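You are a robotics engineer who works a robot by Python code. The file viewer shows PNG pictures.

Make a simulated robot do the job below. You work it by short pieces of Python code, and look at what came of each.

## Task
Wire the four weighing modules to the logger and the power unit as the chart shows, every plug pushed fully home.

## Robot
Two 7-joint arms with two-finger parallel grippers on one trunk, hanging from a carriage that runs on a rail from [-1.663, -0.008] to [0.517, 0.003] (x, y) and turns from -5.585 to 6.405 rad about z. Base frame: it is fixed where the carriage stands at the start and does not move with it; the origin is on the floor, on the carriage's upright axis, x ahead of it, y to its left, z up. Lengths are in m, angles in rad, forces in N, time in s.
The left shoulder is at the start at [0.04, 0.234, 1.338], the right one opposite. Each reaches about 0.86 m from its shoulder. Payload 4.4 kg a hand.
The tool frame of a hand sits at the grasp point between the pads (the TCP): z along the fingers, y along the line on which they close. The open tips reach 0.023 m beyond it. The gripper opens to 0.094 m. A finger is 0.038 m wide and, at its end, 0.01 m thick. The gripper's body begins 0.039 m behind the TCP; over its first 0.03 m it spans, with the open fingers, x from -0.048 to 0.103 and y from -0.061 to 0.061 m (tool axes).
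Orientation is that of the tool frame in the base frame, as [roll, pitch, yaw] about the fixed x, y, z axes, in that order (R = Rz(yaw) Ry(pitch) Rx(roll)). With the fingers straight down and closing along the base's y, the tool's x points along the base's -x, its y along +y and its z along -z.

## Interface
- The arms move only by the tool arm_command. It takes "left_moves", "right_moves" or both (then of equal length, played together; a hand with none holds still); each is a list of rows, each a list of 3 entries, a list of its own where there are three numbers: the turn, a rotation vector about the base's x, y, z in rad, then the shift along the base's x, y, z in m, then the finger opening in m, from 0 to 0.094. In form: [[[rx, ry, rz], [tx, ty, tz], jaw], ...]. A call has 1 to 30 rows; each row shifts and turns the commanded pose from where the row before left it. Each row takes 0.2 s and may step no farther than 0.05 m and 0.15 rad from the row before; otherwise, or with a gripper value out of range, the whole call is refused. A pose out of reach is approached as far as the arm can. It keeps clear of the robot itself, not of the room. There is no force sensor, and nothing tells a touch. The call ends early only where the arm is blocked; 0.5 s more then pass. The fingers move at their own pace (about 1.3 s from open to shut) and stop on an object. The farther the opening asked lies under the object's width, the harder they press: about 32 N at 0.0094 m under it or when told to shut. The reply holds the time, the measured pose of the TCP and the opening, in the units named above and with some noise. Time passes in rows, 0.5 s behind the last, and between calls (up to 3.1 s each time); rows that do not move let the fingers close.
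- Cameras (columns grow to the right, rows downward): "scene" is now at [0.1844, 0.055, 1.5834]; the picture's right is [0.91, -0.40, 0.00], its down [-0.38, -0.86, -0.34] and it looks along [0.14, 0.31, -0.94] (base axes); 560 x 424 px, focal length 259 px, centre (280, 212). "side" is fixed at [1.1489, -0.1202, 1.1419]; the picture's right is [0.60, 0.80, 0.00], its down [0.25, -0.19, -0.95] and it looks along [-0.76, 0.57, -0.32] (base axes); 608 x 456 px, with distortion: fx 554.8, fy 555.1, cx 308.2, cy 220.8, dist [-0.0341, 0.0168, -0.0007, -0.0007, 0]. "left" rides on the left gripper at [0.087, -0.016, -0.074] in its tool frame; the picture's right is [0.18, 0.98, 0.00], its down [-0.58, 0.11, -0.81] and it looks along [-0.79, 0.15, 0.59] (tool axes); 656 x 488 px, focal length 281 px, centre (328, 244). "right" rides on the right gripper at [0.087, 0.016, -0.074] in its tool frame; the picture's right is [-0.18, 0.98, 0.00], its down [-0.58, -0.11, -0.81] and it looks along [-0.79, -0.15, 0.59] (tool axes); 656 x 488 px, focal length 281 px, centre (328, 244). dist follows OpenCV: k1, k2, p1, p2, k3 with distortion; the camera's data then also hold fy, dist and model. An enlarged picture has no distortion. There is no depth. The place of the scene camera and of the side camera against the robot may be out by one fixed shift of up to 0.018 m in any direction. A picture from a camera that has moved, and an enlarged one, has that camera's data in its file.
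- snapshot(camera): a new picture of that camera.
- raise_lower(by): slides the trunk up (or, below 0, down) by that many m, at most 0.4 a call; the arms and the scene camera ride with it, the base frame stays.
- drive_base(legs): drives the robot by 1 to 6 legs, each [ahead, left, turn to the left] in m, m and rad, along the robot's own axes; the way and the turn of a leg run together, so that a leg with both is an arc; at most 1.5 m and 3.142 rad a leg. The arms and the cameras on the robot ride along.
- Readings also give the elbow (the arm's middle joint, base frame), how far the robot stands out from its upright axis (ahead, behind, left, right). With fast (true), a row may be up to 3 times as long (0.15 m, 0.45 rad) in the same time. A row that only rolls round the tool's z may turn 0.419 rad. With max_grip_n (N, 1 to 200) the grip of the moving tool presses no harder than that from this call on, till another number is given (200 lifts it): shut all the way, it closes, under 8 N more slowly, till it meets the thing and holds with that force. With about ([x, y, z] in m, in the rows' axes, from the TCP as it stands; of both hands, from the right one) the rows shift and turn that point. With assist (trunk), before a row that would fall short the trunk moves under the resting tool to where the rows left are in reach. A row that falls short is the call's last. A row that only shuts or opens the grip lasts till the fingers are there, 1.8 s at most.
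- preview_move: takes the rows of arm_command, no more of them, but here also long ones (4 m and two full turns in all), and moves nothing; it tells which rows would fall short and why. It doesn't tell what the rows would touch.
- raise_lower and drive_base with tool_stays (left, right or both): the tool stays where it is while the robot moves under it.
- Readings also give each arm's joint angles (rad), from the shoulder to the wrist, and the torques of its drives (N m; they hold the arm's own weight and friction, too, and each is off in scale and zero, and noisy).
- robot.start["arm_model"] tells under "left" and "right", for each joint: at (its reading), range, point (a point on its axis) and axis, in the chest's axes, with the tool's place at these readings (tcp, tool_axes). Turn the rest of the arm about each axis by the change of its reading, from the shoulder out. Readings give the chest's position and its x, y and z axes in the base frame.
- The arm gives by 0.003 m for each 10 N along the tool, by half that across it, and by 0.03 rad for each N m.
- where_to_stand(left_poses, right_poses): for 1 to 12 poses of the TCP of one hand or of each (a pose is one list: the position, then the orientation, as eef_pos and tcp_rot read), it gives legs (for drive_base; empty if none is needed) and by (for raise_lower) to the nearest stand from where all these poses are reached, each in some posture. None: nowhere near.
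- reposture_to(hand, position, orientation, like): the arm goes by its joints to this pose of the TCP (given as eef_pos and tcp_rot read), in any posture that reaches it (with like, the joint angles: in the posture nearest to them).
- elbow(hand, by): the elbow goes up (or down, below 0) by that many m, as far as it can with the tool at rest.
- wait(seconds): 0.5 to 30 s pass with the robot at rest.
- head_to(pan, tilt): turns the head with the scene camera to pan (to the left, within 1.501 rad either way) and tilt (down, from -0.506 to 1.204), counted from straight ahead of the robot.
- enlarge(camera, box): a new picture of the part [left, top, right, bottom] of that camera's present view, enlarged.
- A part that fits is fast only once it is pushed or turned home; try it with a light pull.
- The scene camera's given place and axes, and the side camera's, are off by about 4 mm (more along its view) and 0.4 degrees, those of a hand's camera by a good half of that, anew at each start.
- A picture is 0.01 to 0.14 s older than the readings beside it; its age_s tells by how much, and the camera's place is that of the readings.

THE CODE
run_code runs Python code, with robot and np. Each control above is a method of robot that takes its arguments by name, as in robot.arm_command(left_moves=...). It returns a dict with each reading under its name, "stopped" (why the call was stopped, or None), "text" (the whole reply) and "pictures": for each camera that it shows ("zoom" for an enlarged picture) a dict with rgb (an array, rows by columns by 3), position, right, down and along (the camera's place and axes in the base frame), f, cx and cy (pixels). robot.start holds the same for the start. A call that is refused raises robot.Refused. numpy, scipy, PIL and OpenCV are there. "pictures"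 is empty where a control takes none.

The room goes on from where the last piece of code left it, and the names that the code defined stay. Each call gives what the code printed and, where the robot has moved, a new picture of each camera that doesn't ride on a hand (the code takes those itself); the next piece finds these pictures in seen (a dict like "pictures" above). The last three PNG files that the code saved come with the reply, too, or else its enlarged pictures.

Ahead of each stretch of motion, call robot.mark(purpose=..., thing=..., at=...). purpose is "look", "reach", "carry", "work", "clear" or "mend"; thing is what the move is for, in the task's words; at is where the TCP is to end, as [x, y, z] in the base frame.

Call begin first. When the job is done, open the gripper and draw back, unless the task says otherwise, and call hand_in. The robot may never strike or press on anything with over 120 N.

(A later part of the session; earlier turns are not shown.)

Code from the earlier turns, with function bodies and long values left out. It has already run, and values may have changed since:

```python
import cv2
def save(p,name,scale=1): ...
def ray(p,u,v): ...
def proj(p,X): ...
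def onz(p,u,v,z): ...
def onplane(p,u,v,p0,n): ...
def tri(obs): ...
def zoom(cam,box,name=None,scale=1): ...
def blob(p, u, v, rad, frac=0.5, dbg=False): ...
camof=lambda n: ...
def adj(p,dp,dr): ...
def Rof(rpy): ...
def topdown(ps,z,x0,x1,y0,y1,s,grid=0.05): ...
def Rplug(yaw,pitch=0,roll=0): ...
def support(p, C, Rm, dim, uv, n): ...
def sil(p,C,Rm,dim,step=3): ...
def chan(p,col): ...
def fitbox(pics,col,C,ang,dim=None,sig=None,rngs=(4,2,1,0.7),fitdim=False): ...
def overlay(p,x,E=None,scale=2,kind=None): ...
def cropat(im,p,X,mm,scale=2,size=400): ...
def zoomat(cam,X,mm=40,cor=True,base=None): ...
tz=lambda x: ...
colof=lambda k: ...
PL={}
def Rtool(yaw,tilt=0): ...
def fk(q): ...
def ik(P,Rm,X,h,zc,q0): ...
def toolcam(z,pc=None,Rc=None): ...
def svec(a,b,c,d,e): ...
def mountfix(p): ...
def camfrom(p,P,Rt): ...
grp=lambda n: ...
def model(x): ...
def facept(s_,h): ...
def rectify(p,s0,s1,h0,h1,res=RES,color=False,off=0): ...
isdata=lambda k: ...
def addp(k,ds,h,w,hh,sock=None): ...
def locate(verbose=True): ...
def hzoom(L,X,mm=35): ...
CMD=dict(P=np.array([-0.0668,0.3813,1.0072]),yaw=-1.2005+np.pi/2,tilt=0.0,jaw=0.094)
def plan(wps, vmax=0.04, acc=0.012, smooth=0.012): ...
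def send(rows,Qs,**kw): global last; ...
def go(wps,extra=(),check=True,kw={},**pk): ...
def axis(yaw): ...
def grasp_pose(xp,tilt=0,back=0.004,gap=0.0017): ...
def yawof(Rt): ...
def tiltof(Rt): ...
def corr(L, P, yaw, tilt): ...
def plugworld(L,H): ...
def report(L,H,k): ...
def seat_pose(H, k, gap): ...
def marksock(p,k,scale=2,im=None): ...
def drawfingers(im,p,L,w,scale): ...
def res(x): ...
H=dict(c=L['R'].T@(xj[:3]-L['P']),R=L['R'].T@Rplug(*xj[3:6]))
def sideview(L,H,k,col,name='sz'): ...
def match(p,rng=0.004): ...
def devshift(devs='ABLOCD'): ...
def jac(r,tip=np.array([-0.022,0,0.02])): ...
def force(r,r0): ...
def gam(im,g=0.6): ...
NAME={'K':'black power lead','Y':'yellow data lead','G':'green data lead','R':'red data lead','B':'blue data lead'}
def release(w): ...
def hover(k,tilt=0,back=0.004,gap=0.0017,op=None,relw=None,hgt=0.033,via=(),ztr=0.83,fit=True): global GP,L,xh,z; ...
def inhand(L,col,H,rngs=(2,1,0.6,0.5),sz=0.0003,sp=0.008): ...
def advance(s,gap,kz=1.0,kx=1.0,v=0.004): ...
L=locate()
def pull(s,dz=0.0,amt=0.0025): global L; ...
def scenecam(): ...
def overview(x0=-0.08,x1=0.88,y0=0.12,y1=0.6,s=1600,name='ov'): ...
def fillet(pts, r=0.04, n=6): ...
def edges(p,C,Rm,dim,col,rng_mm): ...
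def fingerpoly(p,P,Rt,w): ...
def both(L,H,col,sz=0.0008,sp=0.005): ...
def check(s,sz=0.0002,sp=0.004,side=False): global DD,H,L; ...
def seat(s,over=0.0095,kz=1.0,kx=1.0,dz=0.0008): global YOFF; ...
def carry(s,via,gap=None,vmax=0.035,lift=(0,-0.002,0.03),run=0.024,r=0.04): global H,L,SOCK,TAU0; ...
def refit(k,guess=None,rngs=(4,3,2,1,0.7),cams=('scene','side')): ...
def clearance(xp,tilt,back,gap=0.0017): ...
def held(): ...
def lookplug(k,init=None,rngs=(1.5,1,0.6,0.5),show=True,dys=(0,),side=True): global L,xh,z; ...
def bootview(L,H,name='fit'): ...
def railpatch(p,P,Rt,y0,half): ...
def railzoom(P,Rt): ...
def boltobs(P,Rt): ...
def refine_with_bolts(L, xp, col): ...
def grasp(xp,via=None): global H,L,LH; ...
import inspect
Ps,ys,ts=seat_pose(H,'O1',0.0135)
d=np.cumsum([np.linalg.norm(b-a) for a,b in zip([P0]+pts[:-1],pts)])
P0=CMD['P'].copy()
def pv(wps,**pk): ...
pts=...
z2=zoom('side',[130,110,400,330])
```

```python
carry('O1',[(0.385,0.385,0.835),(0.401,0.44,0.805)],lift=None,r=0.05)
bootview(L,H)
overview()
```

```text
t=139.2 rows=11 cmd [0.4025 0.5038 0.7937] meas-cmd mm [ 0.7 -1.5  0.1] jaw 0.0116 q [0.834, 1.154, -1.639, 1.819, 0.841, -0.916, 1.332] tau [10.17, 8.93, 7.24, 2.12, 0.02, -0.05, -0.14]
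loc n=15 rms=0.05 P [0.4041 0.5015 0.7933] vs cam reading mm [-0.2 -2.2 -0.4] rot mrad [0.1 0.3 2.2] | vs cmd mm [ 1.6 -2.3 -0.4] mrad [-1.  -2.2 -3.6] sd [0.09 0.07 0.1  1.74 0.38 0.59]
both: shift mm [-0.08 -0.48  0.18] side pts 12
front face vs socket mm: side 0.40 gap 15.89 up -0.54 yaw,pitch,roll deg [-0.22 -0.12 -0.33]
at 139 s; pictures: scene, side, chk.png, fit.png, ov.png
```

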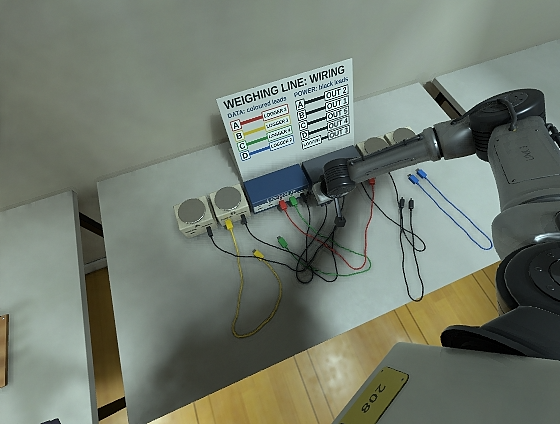

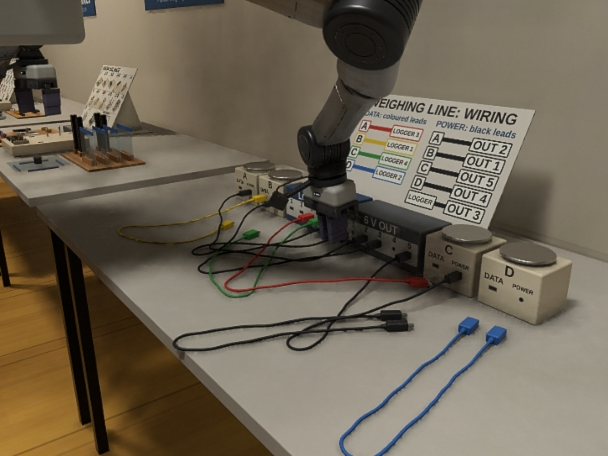

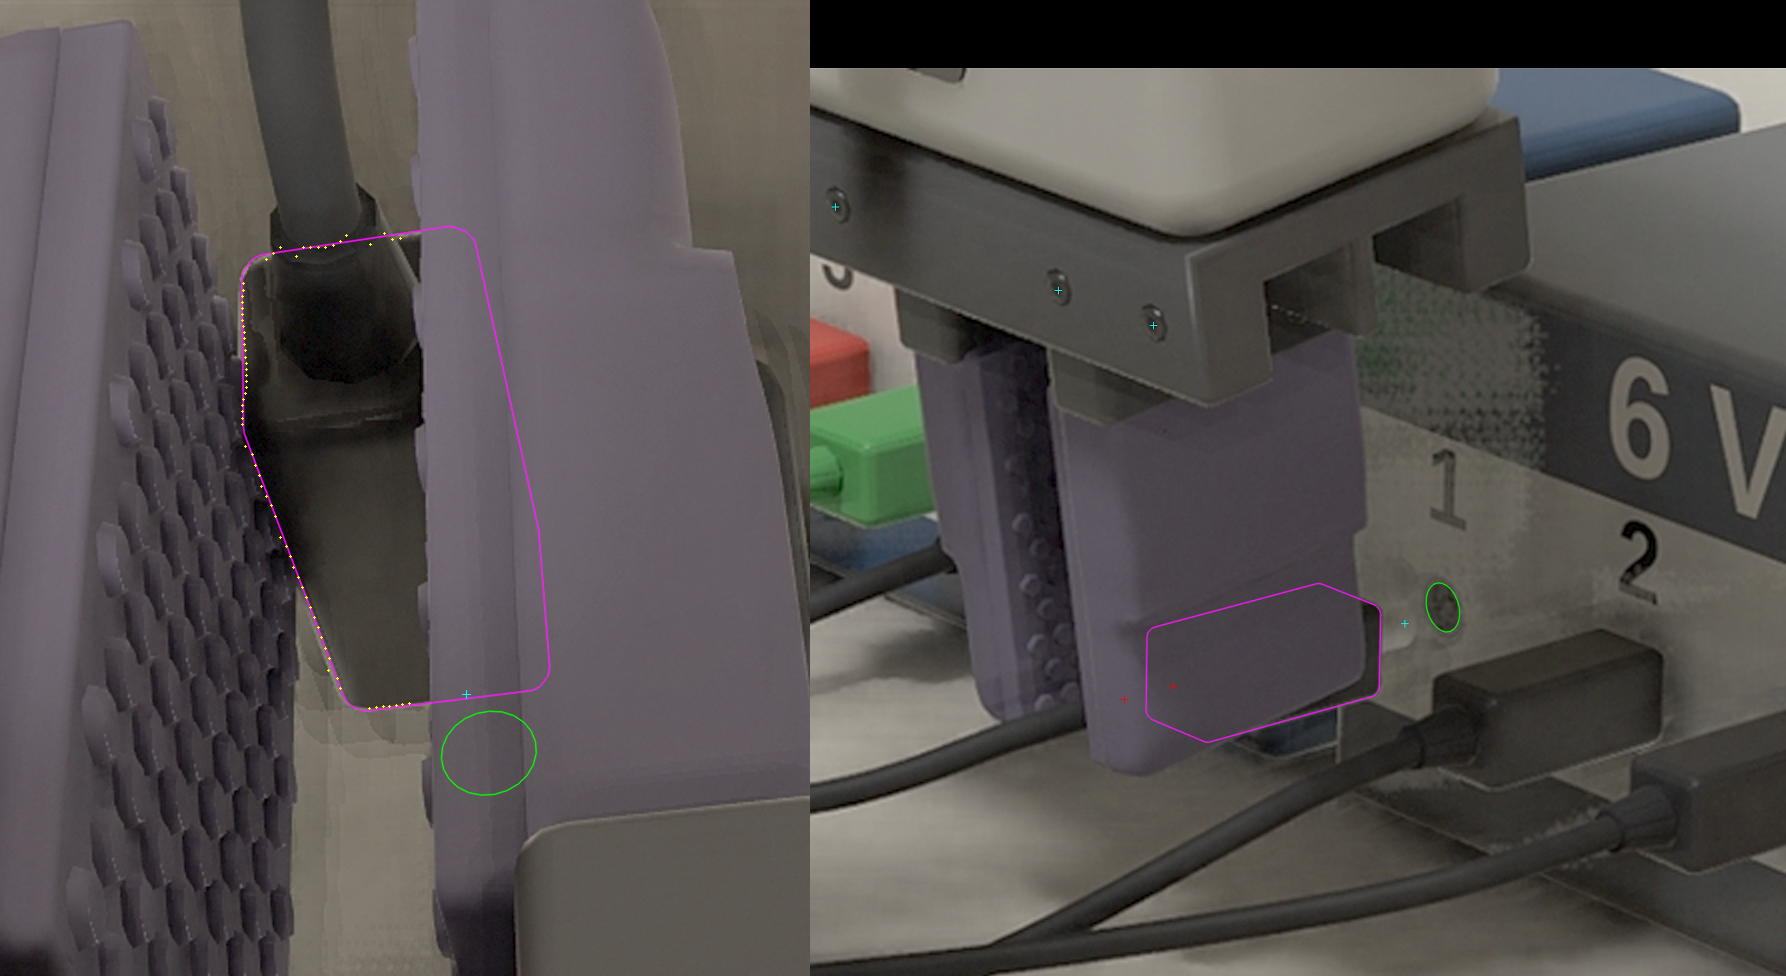

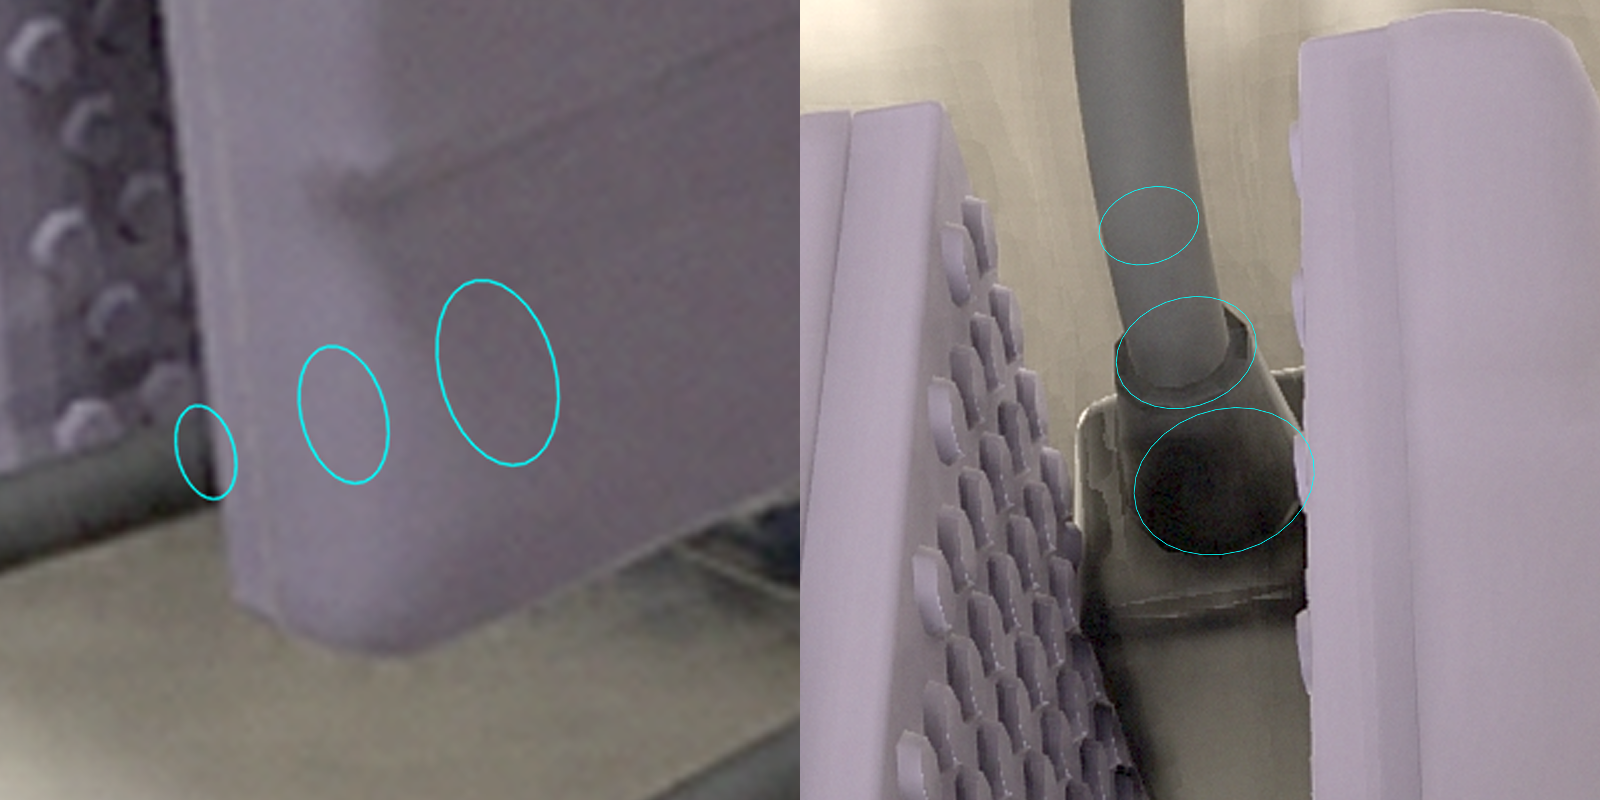

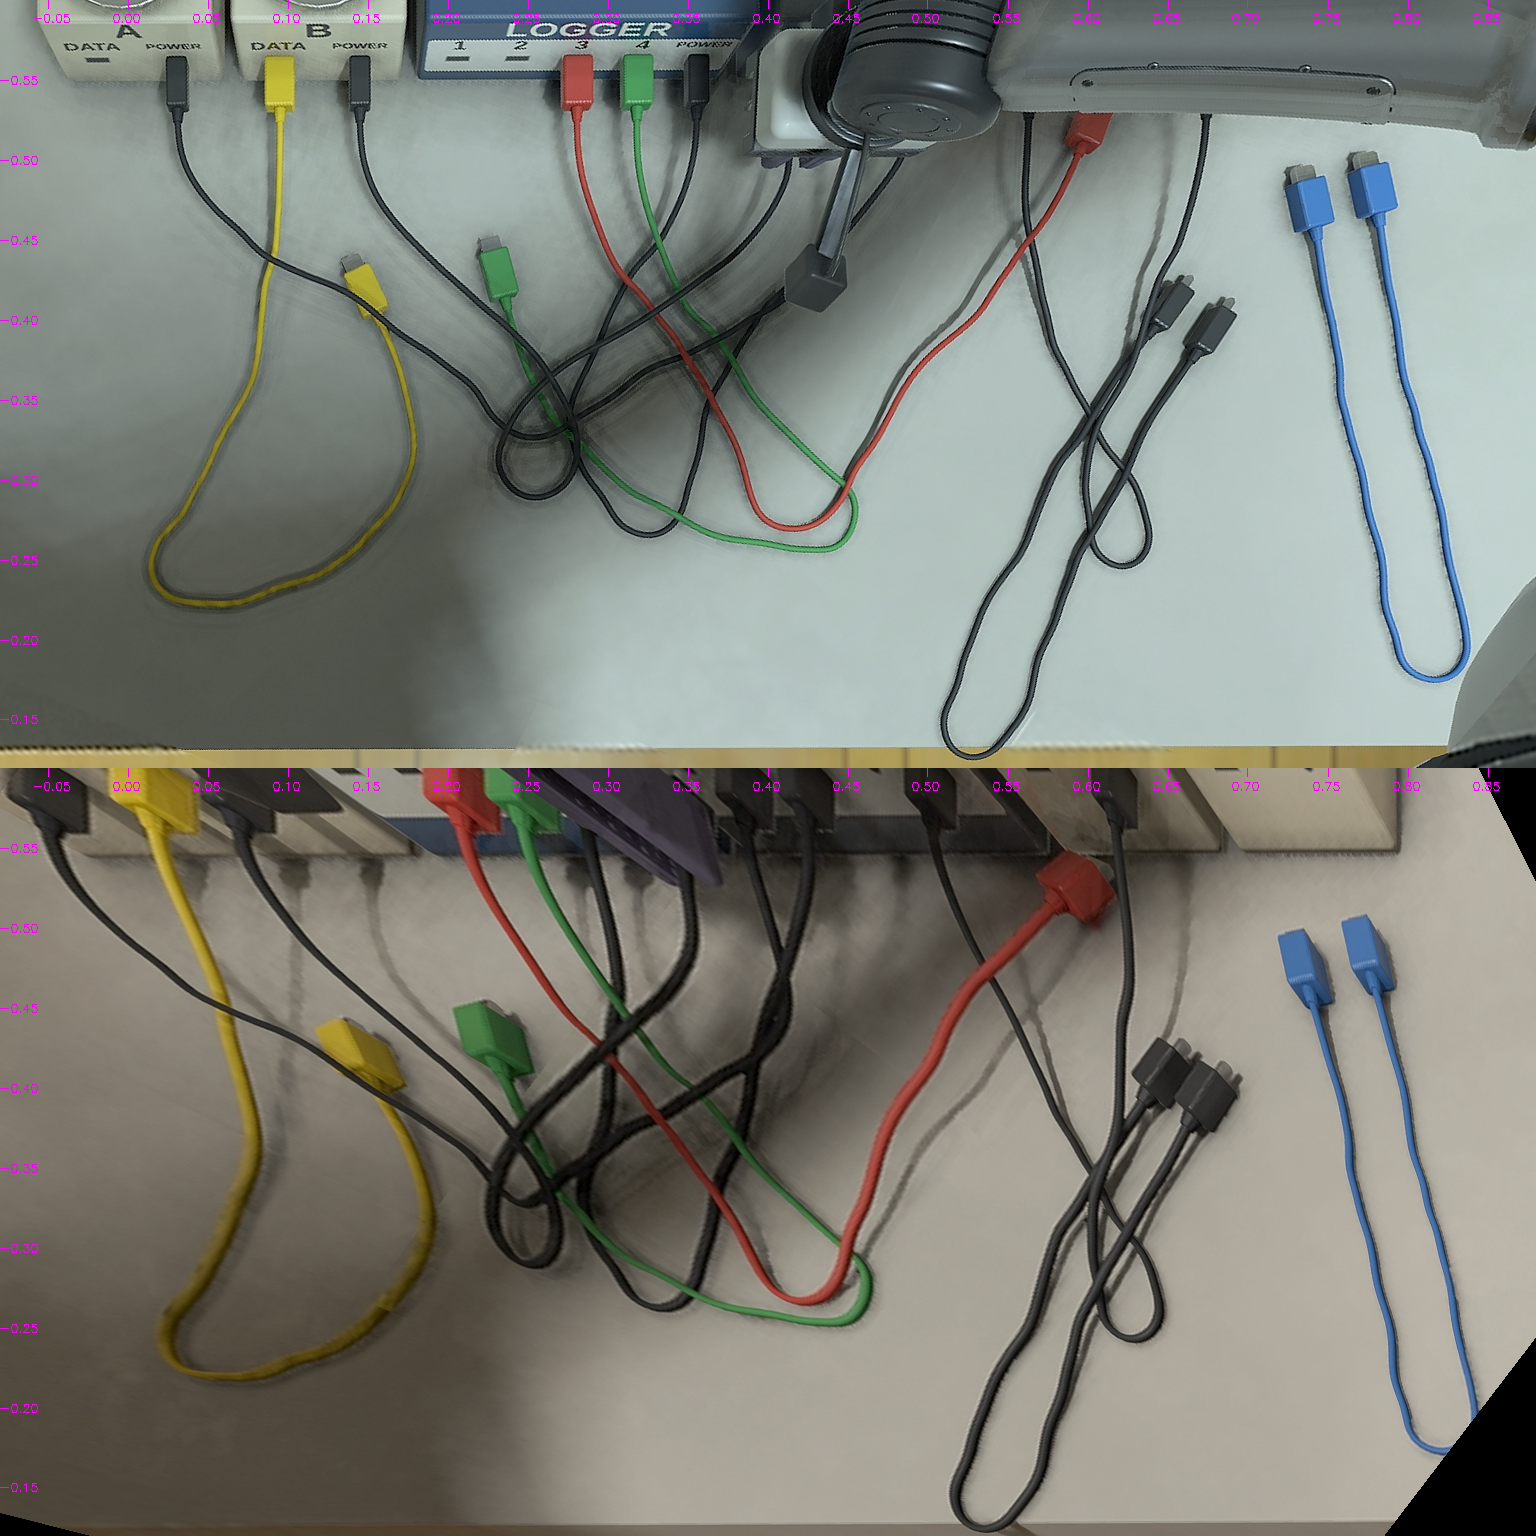

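```python
ok=seat('O1',over=0.0088)
print(ok)
im=refit('Yb',guess=(0.148,0.418,25)); save(im,'fit')
z1=zoomat('scene',np.array([0.19,0.41,0.745])); z2=zoomat('side',np.array([0.19,0.41,0.745]))
save(np.hstack([cv2.resize(gam(np.asarray(z1['rgb'])),(1000,757)),cv2.resize(gam(np.asarray(z2['rgb'])),(1000,757))]),'x')
```

```text
t=140.7 rows=6 cmd [0.402  0.5285 0.795 ] meas-cmd mm [  1.1 -11.2  -0.5] jaw 0.0116 q [0.857, 1.136, -1.627, 1.761, 0.909, -0.913, 1.257] tau [15.5, 11.41, 11.11, -2.93, -2.28, 0.51, -0.01]
force N [ 1.8 16.7 -4.8] resid [-0.26  0.28 -0.33  0.52 -0.19  0.04  0.09]
loc n=14 rms=0.05 P [0.4036 0.518  0.7942] vs cam reading mm [ 0.9 -1.9  1.5] rot mrad [0.1 1.6 1. ] | vs cmd mm [  1.6 -10.5  -0.8] mrad [-12.5  -0.7   0.4] sd [0.08 0.08 0.08 1.74 0.45 0.65]
inhand shift mm [-0.04  0.03 -0.02] ang deg [-0.   -0.03  0.  ] c [-0.0156  0.0002  0.0244]
front face vs socket mm: side -0.12 gap -0.34 up -0.08 yaw,pitch,roll deg [ 0.01 -0.81 -0.25]
t=141.6 rows=3 cmd [0.4021 0.5156 0.7942] meas-cmd mm [ 0.9  1.5 -0.2] jaw 0.0116 q [0.843, 1.14, -1.623, 1.775, 0.878, -0.913, 1.286] tau [9.26, 8.79, 6.43, 3.41, 0.51, -0.2, -0.1]
force N [-0.  -4.1  2.4] resid [ 0.1   0.02 -0.03 -0.05  0.03  0.01  0.04]
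loc n=15 rms=0.05 P [0.4035 0.5177 0.7937] vs cam reading mm [ 0.6 -1.7  0.5] rot mrad [0. 0. 1.] | vs cmd mm [ 1.4  2.1 -0.5] mrad [ 0.3 -2.2 -3.1] sd [0.08 0.08 0.08 1.73 0.4  0.59]
inhand shift mm [-0.03  0.05 -0.02] ang deg [-0.   -0.03  0.  ] c [-0.0157  0.0002  0.0245]
front face vs socket mm: side -0.12 gap -0.38 up -0.12 yaw,pitch,roll deg [-0.19 -0.11 -0.34]
moved under pull mm -0.05
True
Yb [0.1487 0.4173 0.7457] [25.3  0.2 -0. ] 89
at 142 s; pictures: scene, side, chk.png, fit.png, x.png
```

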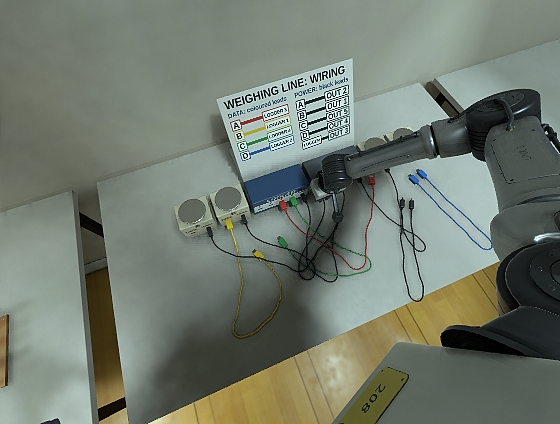

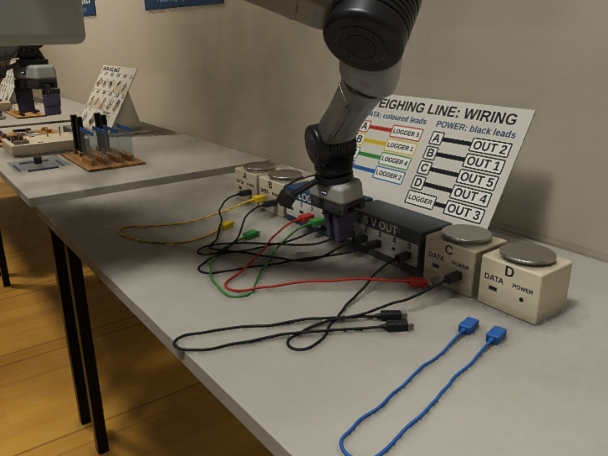

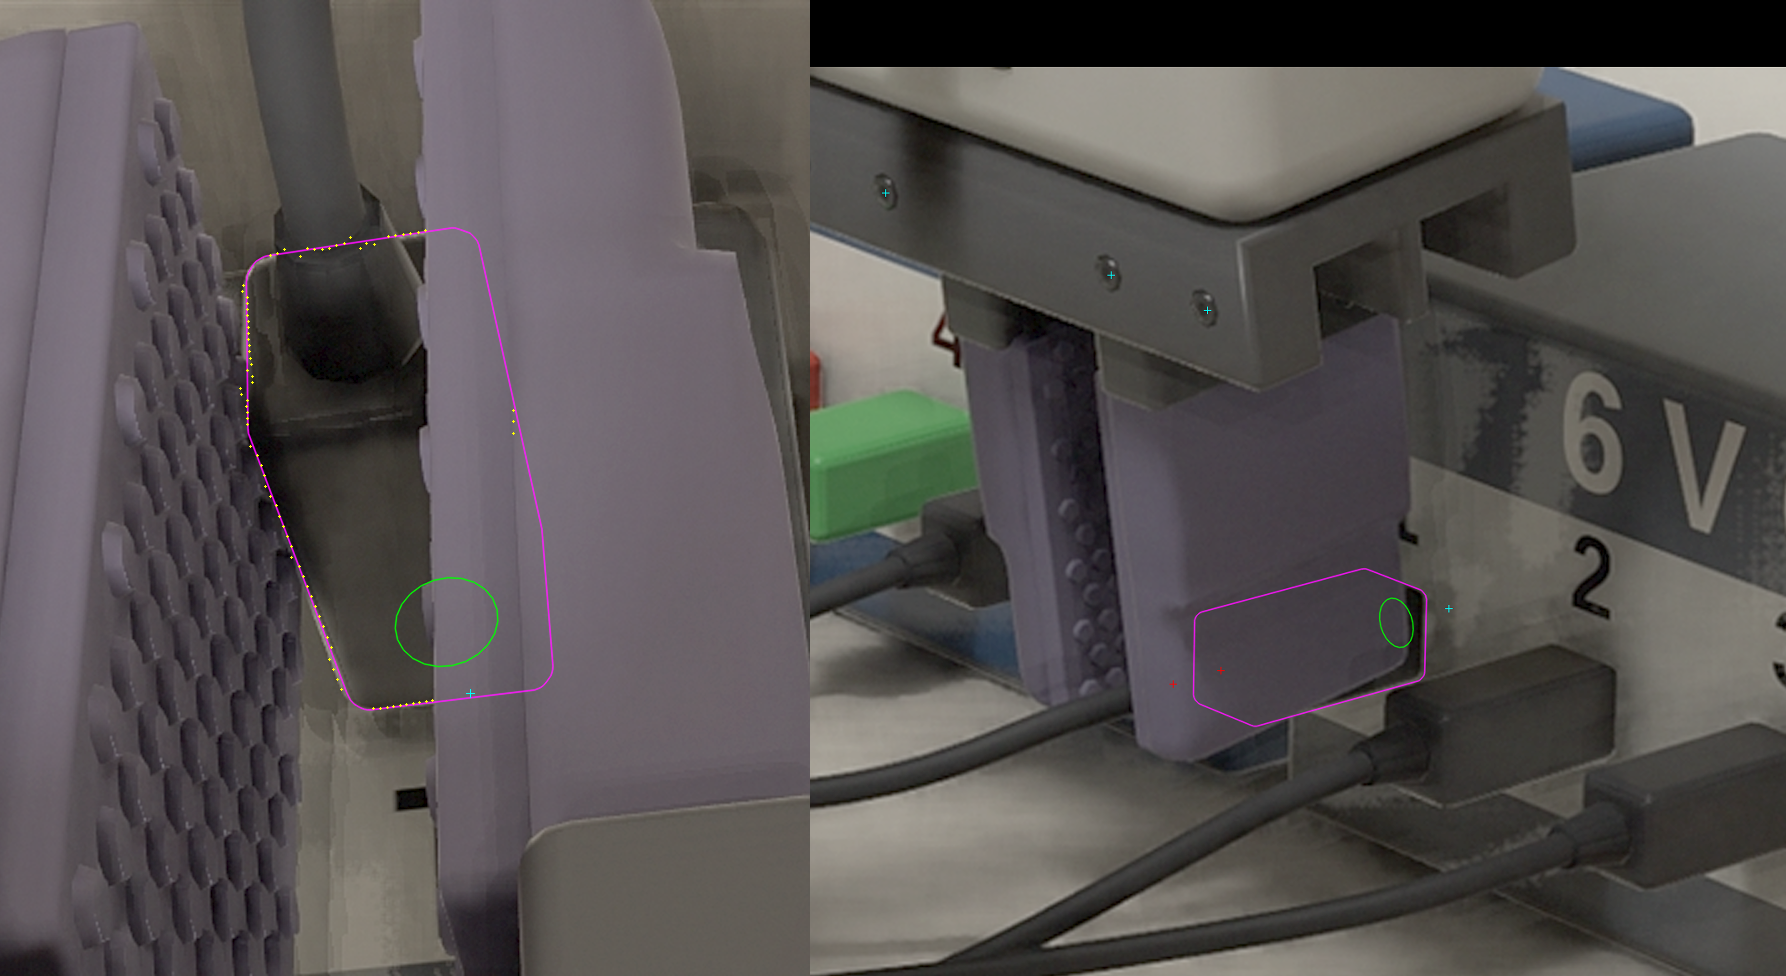

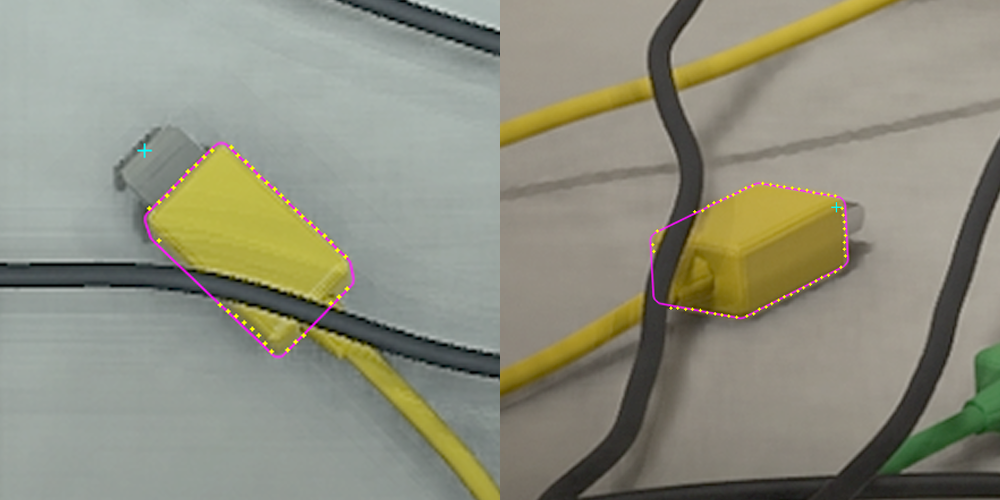

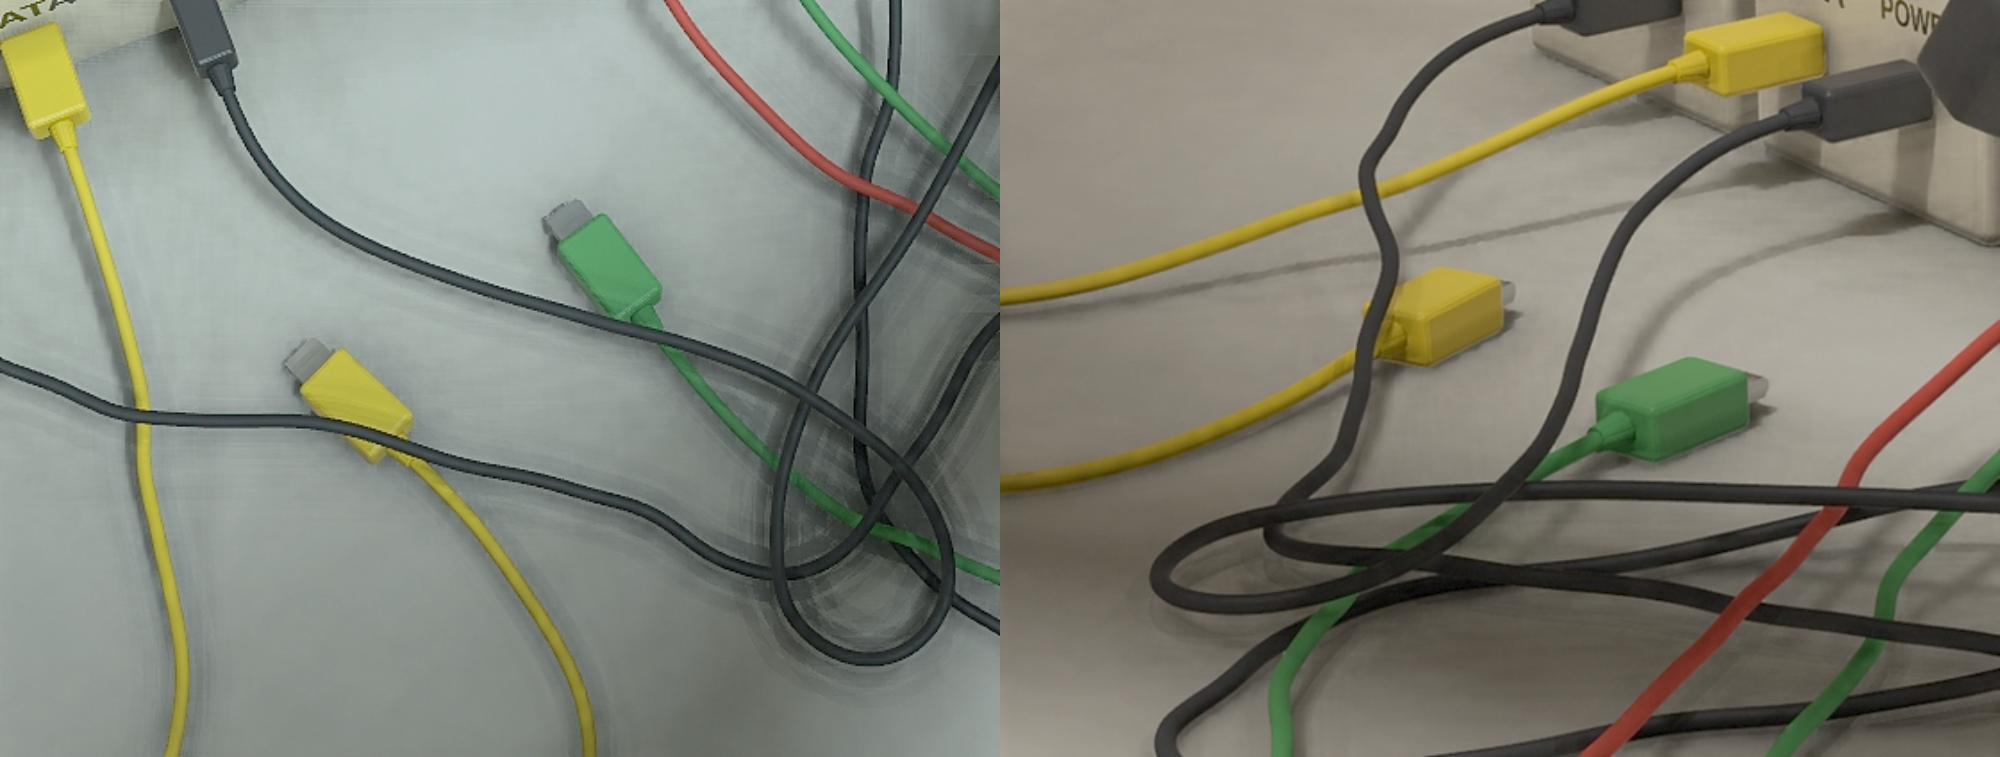

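```python
def raydir(p,uv):
    d=p['along']+p['right']*(uv[0]-p['cx'])/p['f']+p['down']*(uv[1]-p['cy'])/p['f']; return d/np.linalg.norm(d)
def tri_curve(z1,z2,A,B,size=(1000,757),off=1000):
    h1,w1=z1['rgb'].shape[:2]; h2,w2=z2['rgb'].shape[:2]
    A=np.array(A,float)*[w1/size[0],h1/size[1]]; B=(np.array(B,float)-[off,0])*[w2/size[0],h2/size[1]]
    t=np.linspace(0,len(B)-1,400); Bd=np.c_[np.interp(t,np.arange(len(B)),B[:,0]),np.interp(t,np.arange(len(B)),B[:,1])]
    out=[]
    for a in A:
        d=raydir(z1,a); zz=np.linspace(0.740,0.80,241); X=z1['position']+np.outer((zz-z1['position'][2])/d[2],d)
        V=proj(z2,X); D=np.linalg.norm(V[:,None]-Bd[None],axis=2).min(1); i=D.argmin(); out.append(np.r_[X[i],D[i]])
    return np.array(out)
def inplug(X,xp):
    R=Rplug(xp[3]); return np.c_[((X[:,:3]-np.r_[xp[:2],0.7395])@R)*1000,X[:,3]]
cK1=tri_curve(z1,z2,[(60,393),(140,417),(230,421),(270,421),(310,423),(345,430),(380,441),(450,463),(550,484),(640,510)],[(1540,15),(1450,50),(1400,115),(1368,170),(1375,220),(1390,265),(1375,320),(1360,380),(1345,450),(1310,485),(1275,520)])
cY=tri_curve(z1,z2,[(95,230),(110,280),(125,330),(143,410),(146,480)],[(1675,72),(1560,120),(1450,168),(1365,197),(1250,230),(1130,275),(1000,297)])
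cK2=tri_curve(z1,z2,[(265,165),(330,228),(420,270),(520,300),(570,314),(620,328),(670,342),(720,358),(810,398)],[(1788,120),(1700,160),(1635,220),(1600,290),(1580,350),(1565,410),(1525,475),(1470,520)])
for n_,c_ in(('K1',cK1),('Y',cY),('K2',cK2)): print(n_); print(inplug(c_,PL['Yb']).round(1))
im=refit('Ga',guess=(0.231,0.429,13)); print(inplug(cK2,PL['Ga']).round(1))
```

```text
K1
[[-56.6  61.   20.5   0.3]
 [-45.6  40.5  16.7   0.1]
 [-29.6  19.4  22.7   0.2]
 [-22.5   9.8  28.2   0.2]
 [-15.5   0.9  29.7   0.2]
 [ -8.5  -4.5  16.    0.3]
 [ -3.7 -13.5  14.    0.2]
 [  5.9 -31.7  10.2   0.3]
 [ 21.  -56.5   9.7   0.3]
 [ 33.6 -79.7   6.2   0.2]]
Y
[[-17.7  86.9  27.2   0.6]
 [-24.6  73.9  24.    0.4]
 [-31.5  60.9  20.7   0.5]
 [-43.6  41.4  16.5   0.4]
 [-56.6  27.2  12.7   0.4]]
K2
[[ 29.4  65.   28.2   0.3]
 [ 29.8  39.2  22.7   0.4]
 [ 39.2  12.2  19.2   0.3]
 [ 52.5 -15.2  19.2   0.1]
 [ 59.3 -28.5  19.    0.2]
 [ 66.3 -41.7  18.2   0.2]
 [ 73.2 -54.8  17.2   0.1]
 [ 79.6 -68.4  17.    0.4]
 [ 88.8 -94.7  15.5   0. ]]
Ga [0.2313 0.4278 0.7456] [13.3 -0.1  0.1] 88
[[-67.6  78.5  28.2   0.3]
 [-61.9  53.3  22.7   0.4]
 [-47.   28.8  19.2   0.3]
 [-28.4   4.9  19.2   0.1]
 [-18.9  -6.7  19.    0.2]
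 [ -9.4 -18.2  18.2   0.2]
 [  0.2 -29.6  17.2   0.1]
 [  9.2 -41.5  17.    0.4]
 [ 23.7 -65.4  15.5   0. ]]
at 142 s; pictures: 981_zoom.png, 982_zoom.png, 983_zoom.png
```

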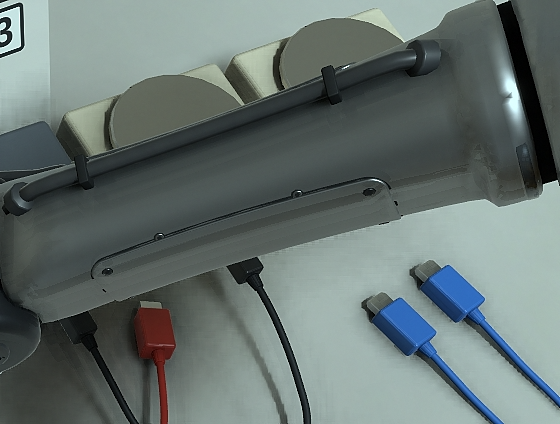

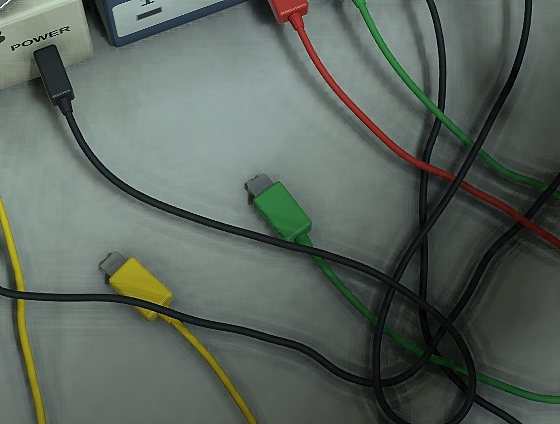

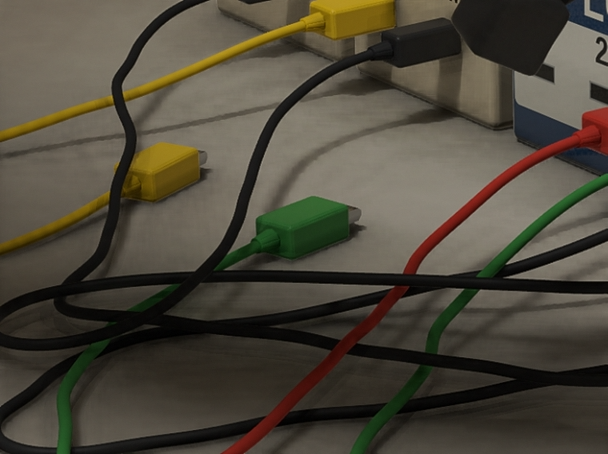

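```python
src=inspect.getsource(hover).replace('fit=True):','fit=True,fwd=0.0):').replace('Hh=G+[0,0,hgt]','Hh=G+[0,0,hgt]+axis(xp[3])*fwd')
exec(src)
hover('Yb',back=0.003,relw=0.020,fwd=0.048,hgt=0.035)
```

```text
t=142.5 rows=1 cmd [0.4021 0.5156 0.7942] meas-cmd mm [1.1 0.2 1.6] jaw 0.0199 q [0.84, 1.143, -1.623, 1.782, 0.873, -0.913, 1.292] tau [10.31, 9.05, 6.96, 3.05, -0.01, -0.11, -0.12]
t=145.2 rows=12 cmd [0.1299 0.4547 0.7989] meas-cmd mm [ 1.7 -1.   0.5] jaw 0.0259 q [0.969, 0.55, -1.672, 1.662, 0.993, -1.234, 1.169] tau [16.09, 1.61, 7.66, 3.74, 0.2, -0.11, -0.22]
loc n=7 rms=0.04 P [0.1325 0.4543 0.7985] vs cam reading mm [ 1.5 -0.6  1.5] rot mrad [ 0.2  0.4 -0. ] | vs cmd mm [ 2.6 -0.4 -0.4] mrad [-3.  -2.1  0.2] sd [0.23 0.4  0.29 1.73 1.42 1.66]
Yb fit [0.1488 0.4172 0.7456] yaw 25.4 inl 127 moved mm [ 0.1 -0.1 -0.1]
at 145 s; pictures: scene, side, hz.png
```

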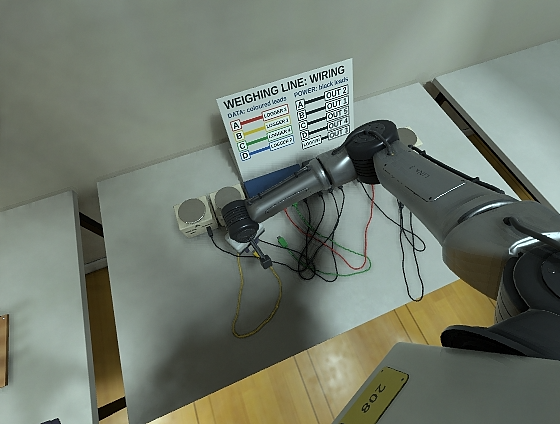

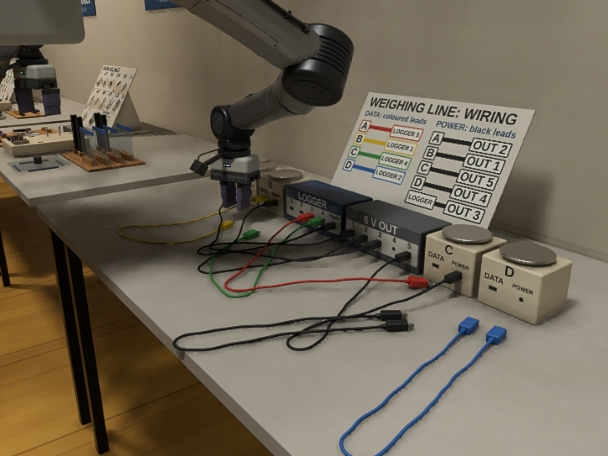

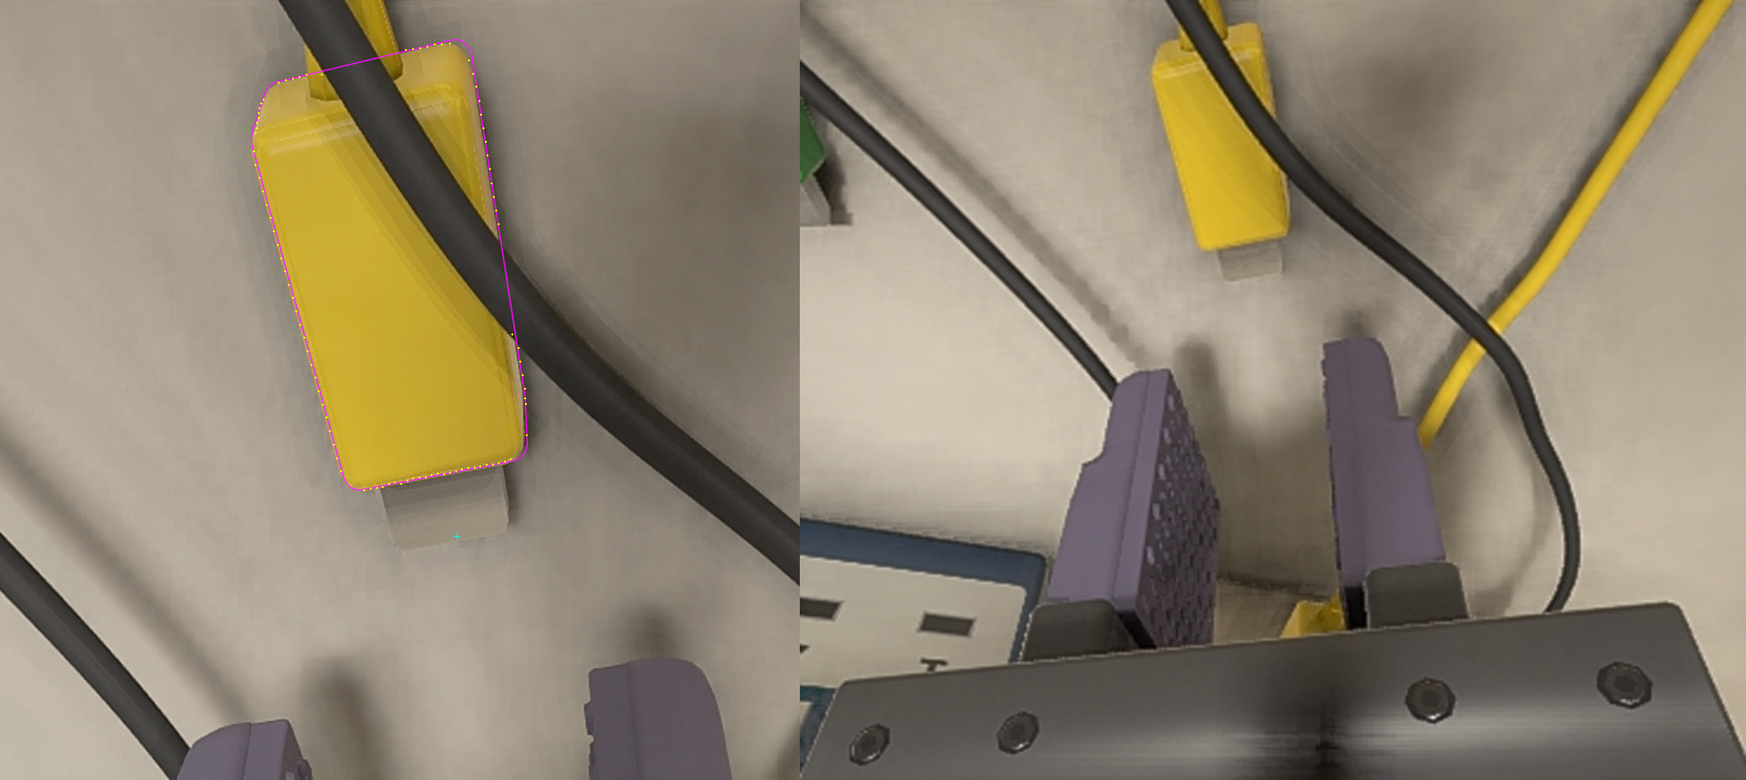

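```python
def slide(xp,offs,v=0.012):
    G=grasp_pose(xp,GP['tilt'],GP['back'],GP['gap']); Pc,yc,tc=corr(L,G,xp[3],GP['tilt']); Pc[2]=G[2]-0.5*((L['P']-L['cmd'])[2]-0.0002)
    robot.mark(purpose='reach',thing=NAME[GP['k'][0]]+' plug',at=G.tolist()); R=Rplug(xp[3])
    return go([(Pc+R@np.array(o),yc,tc,GP['op'],v) for o in offs],smooth=0.002)
slide(xh,[(0,0.048,0.016),(0,0.044,0.006),(0,0.034,0.002),(0,0.004,0.0015)])
PL['Yb'][:6]=xh[:6]
lookplug('Yb',side=False)
```

```text
t=147.0 rows=7 cmd [0.1475 0.4149 0.766 ] meas-cmd mm [ 2.  -0.9  0. ] jaw 0.0259 q [0.894, 0.565, -1.716, 1.707, 0.892, -1.194, 1.251] tau [14.15, 1.66, 7.05, 4.24, 0.22, -0.1, -0.18]
loc n=0 rms=0.00 P [0.1514 0.4159 0.7649] vs cam reading mm [ 1.5 -0.5  1. ] rot mrad [0. 0. 0.] | vs cmd mm [ 3.9  0.9 -1.1] mrad [-5.4 -1.4 -3.3] sd [0. 0. 0. 0. 0. 0.]
Yb fit [0.1499 0.4189 0.7454] yaw 24.8 inl 102 moved mm [ 1.1  1.7 -0.2]
at 147 s; pictures: scene, side, hz.png
```

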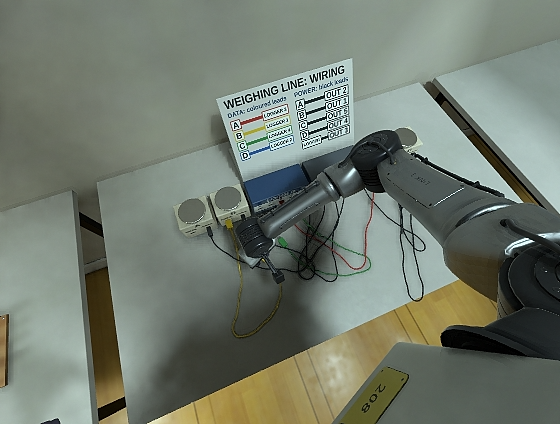

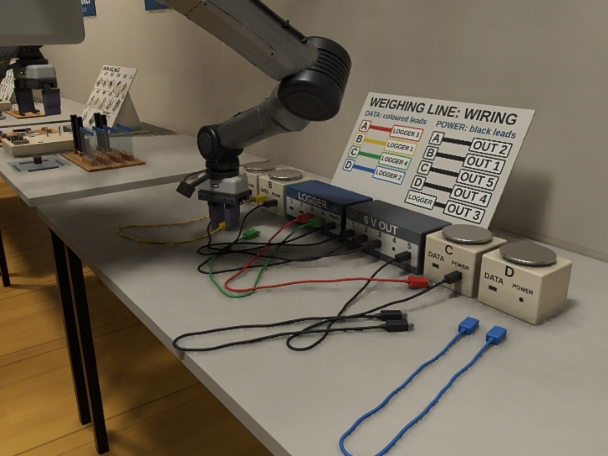

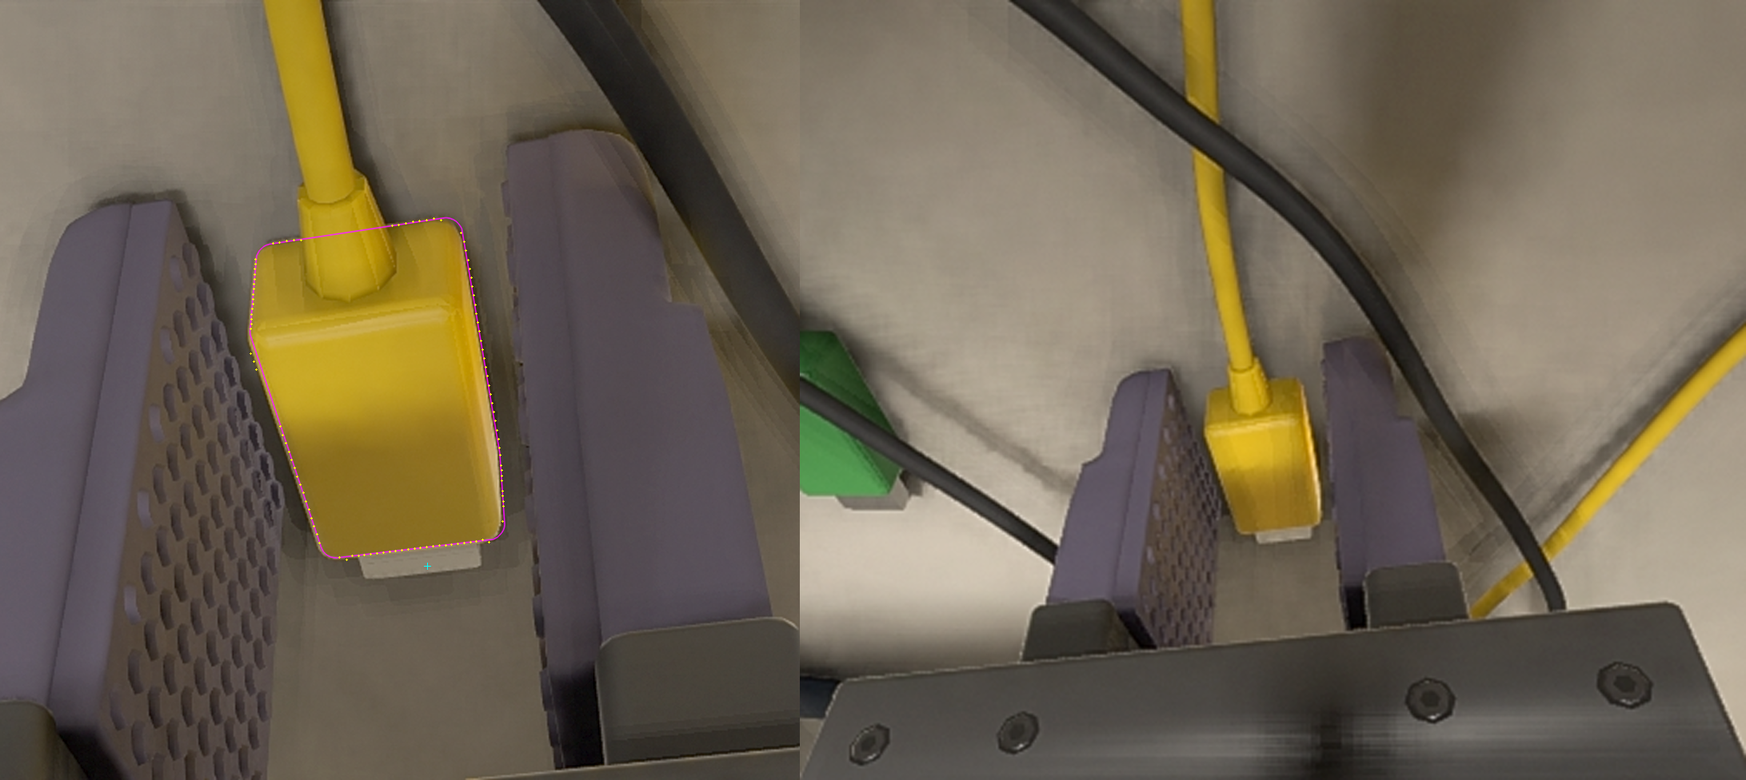

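```python
grasp(xh,via=[])
print(held())
```

```text
t=148.0 rows=2 cmd [0.1489 0.4116 0.7648] meas-cmd mm [1.9 0.3 0.7] jaw 0.0169 q [0.888, 0.571, -1.716, 1.717, 0.878, -1.192, 1.265] tau [14.13, 1.68, 6.36, 4.65, 0.12, -0.04, -0.15]
loc n=0 rms=0.00 P [0.1519 0.4125 0.766 ] vs cam reading mm [ 1.5 -0.5  1. ] rot mrad [0. 0. 0.] | vs cmd mm [3.  0.9 1.1] mrad [-2.9  1.9 -1. ] sd [0. 0. 0. 0. 0. 0.]
bolts [(0.89, -1.95, 1.95), (0.87, -1.95, 1.95), (0.68, -1.65, 1.8)]
TCP z 0.766 with bolts 0.7645 planned 0.7642
inhand shift mm [ 0.04 -0.75  0.05] ang deg [0.   0.03 0.01] c [-0.0068  0.0003  0.019 ]
True
at 148 s; pictures: scene, side, hz.png
```

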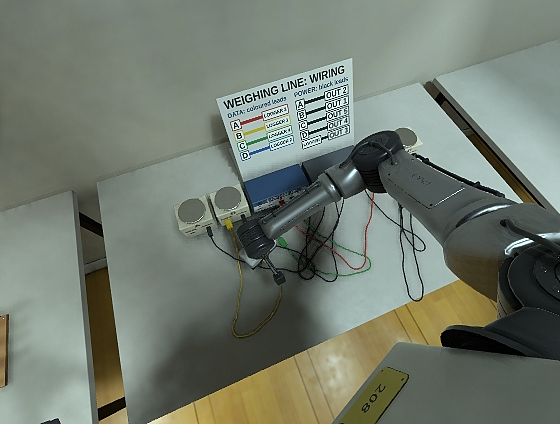

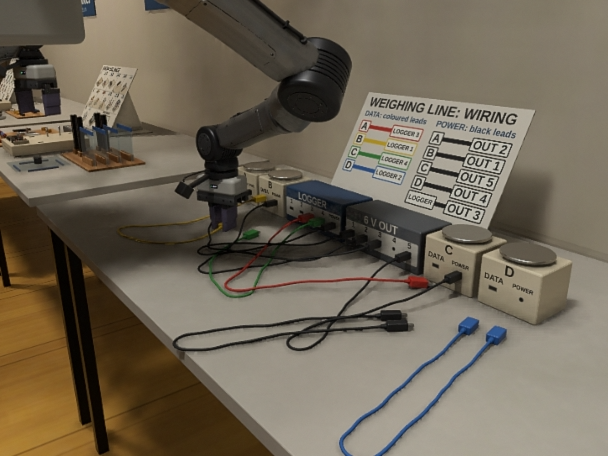

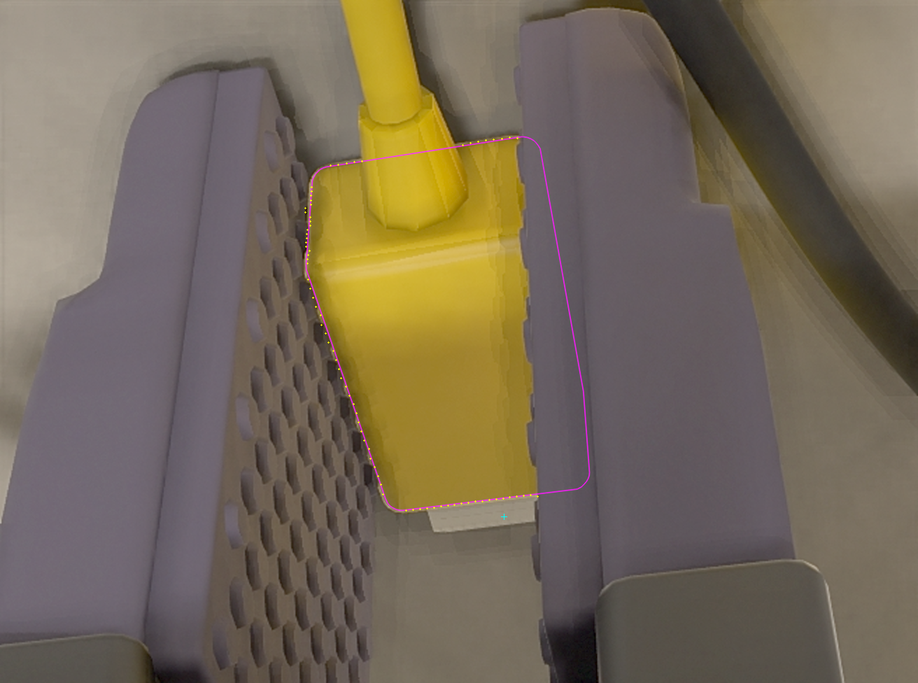

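```python
carry('L1',[(0.197,0.465,0.803)],lift=(0.002,0.004,0.038),r=0.03)
```

```text
t=150.5 rows=10 cmd [0.2025 0.5137 0.7907] meas-cmd mm [ 0.7 -0.7 -0.7] jaw 0.0169 q [0.918, 0.693, -1.574, 1.587, 1.03, -1.18, 1.37] tau [15.68, 3.45, 7.97, 3.03, 0.02, -0.06, -0.07]
loc n=5 rms=0.01 P [0.2048 0.5134 0.7899] vs cam reading mm [ 0.4 -0.7  1.2] rot mrad [0.  0.4 0.6] | vs cmd mm [ 2.3 -0.3 -0.9] mrad [-2.  -3.3  3.4] sd [0.2  0.11 0.11 1.8  0.78 1.12]
both: shift mm [-0.05 -0.27  0.28] side pts 4
inhand shift mm [-0.    0.01  0.02] ang deg [-0.    0.01  0.01] c [-0.0068  0.0002  0.019 ]
front face vs socket mm: side 1.08 gap 15.46 up -1.19 yaw,pitch,roll deg [ 0.19 -0.1  -0.34]
at 150 s; pictures: scene, side, chk.png
```

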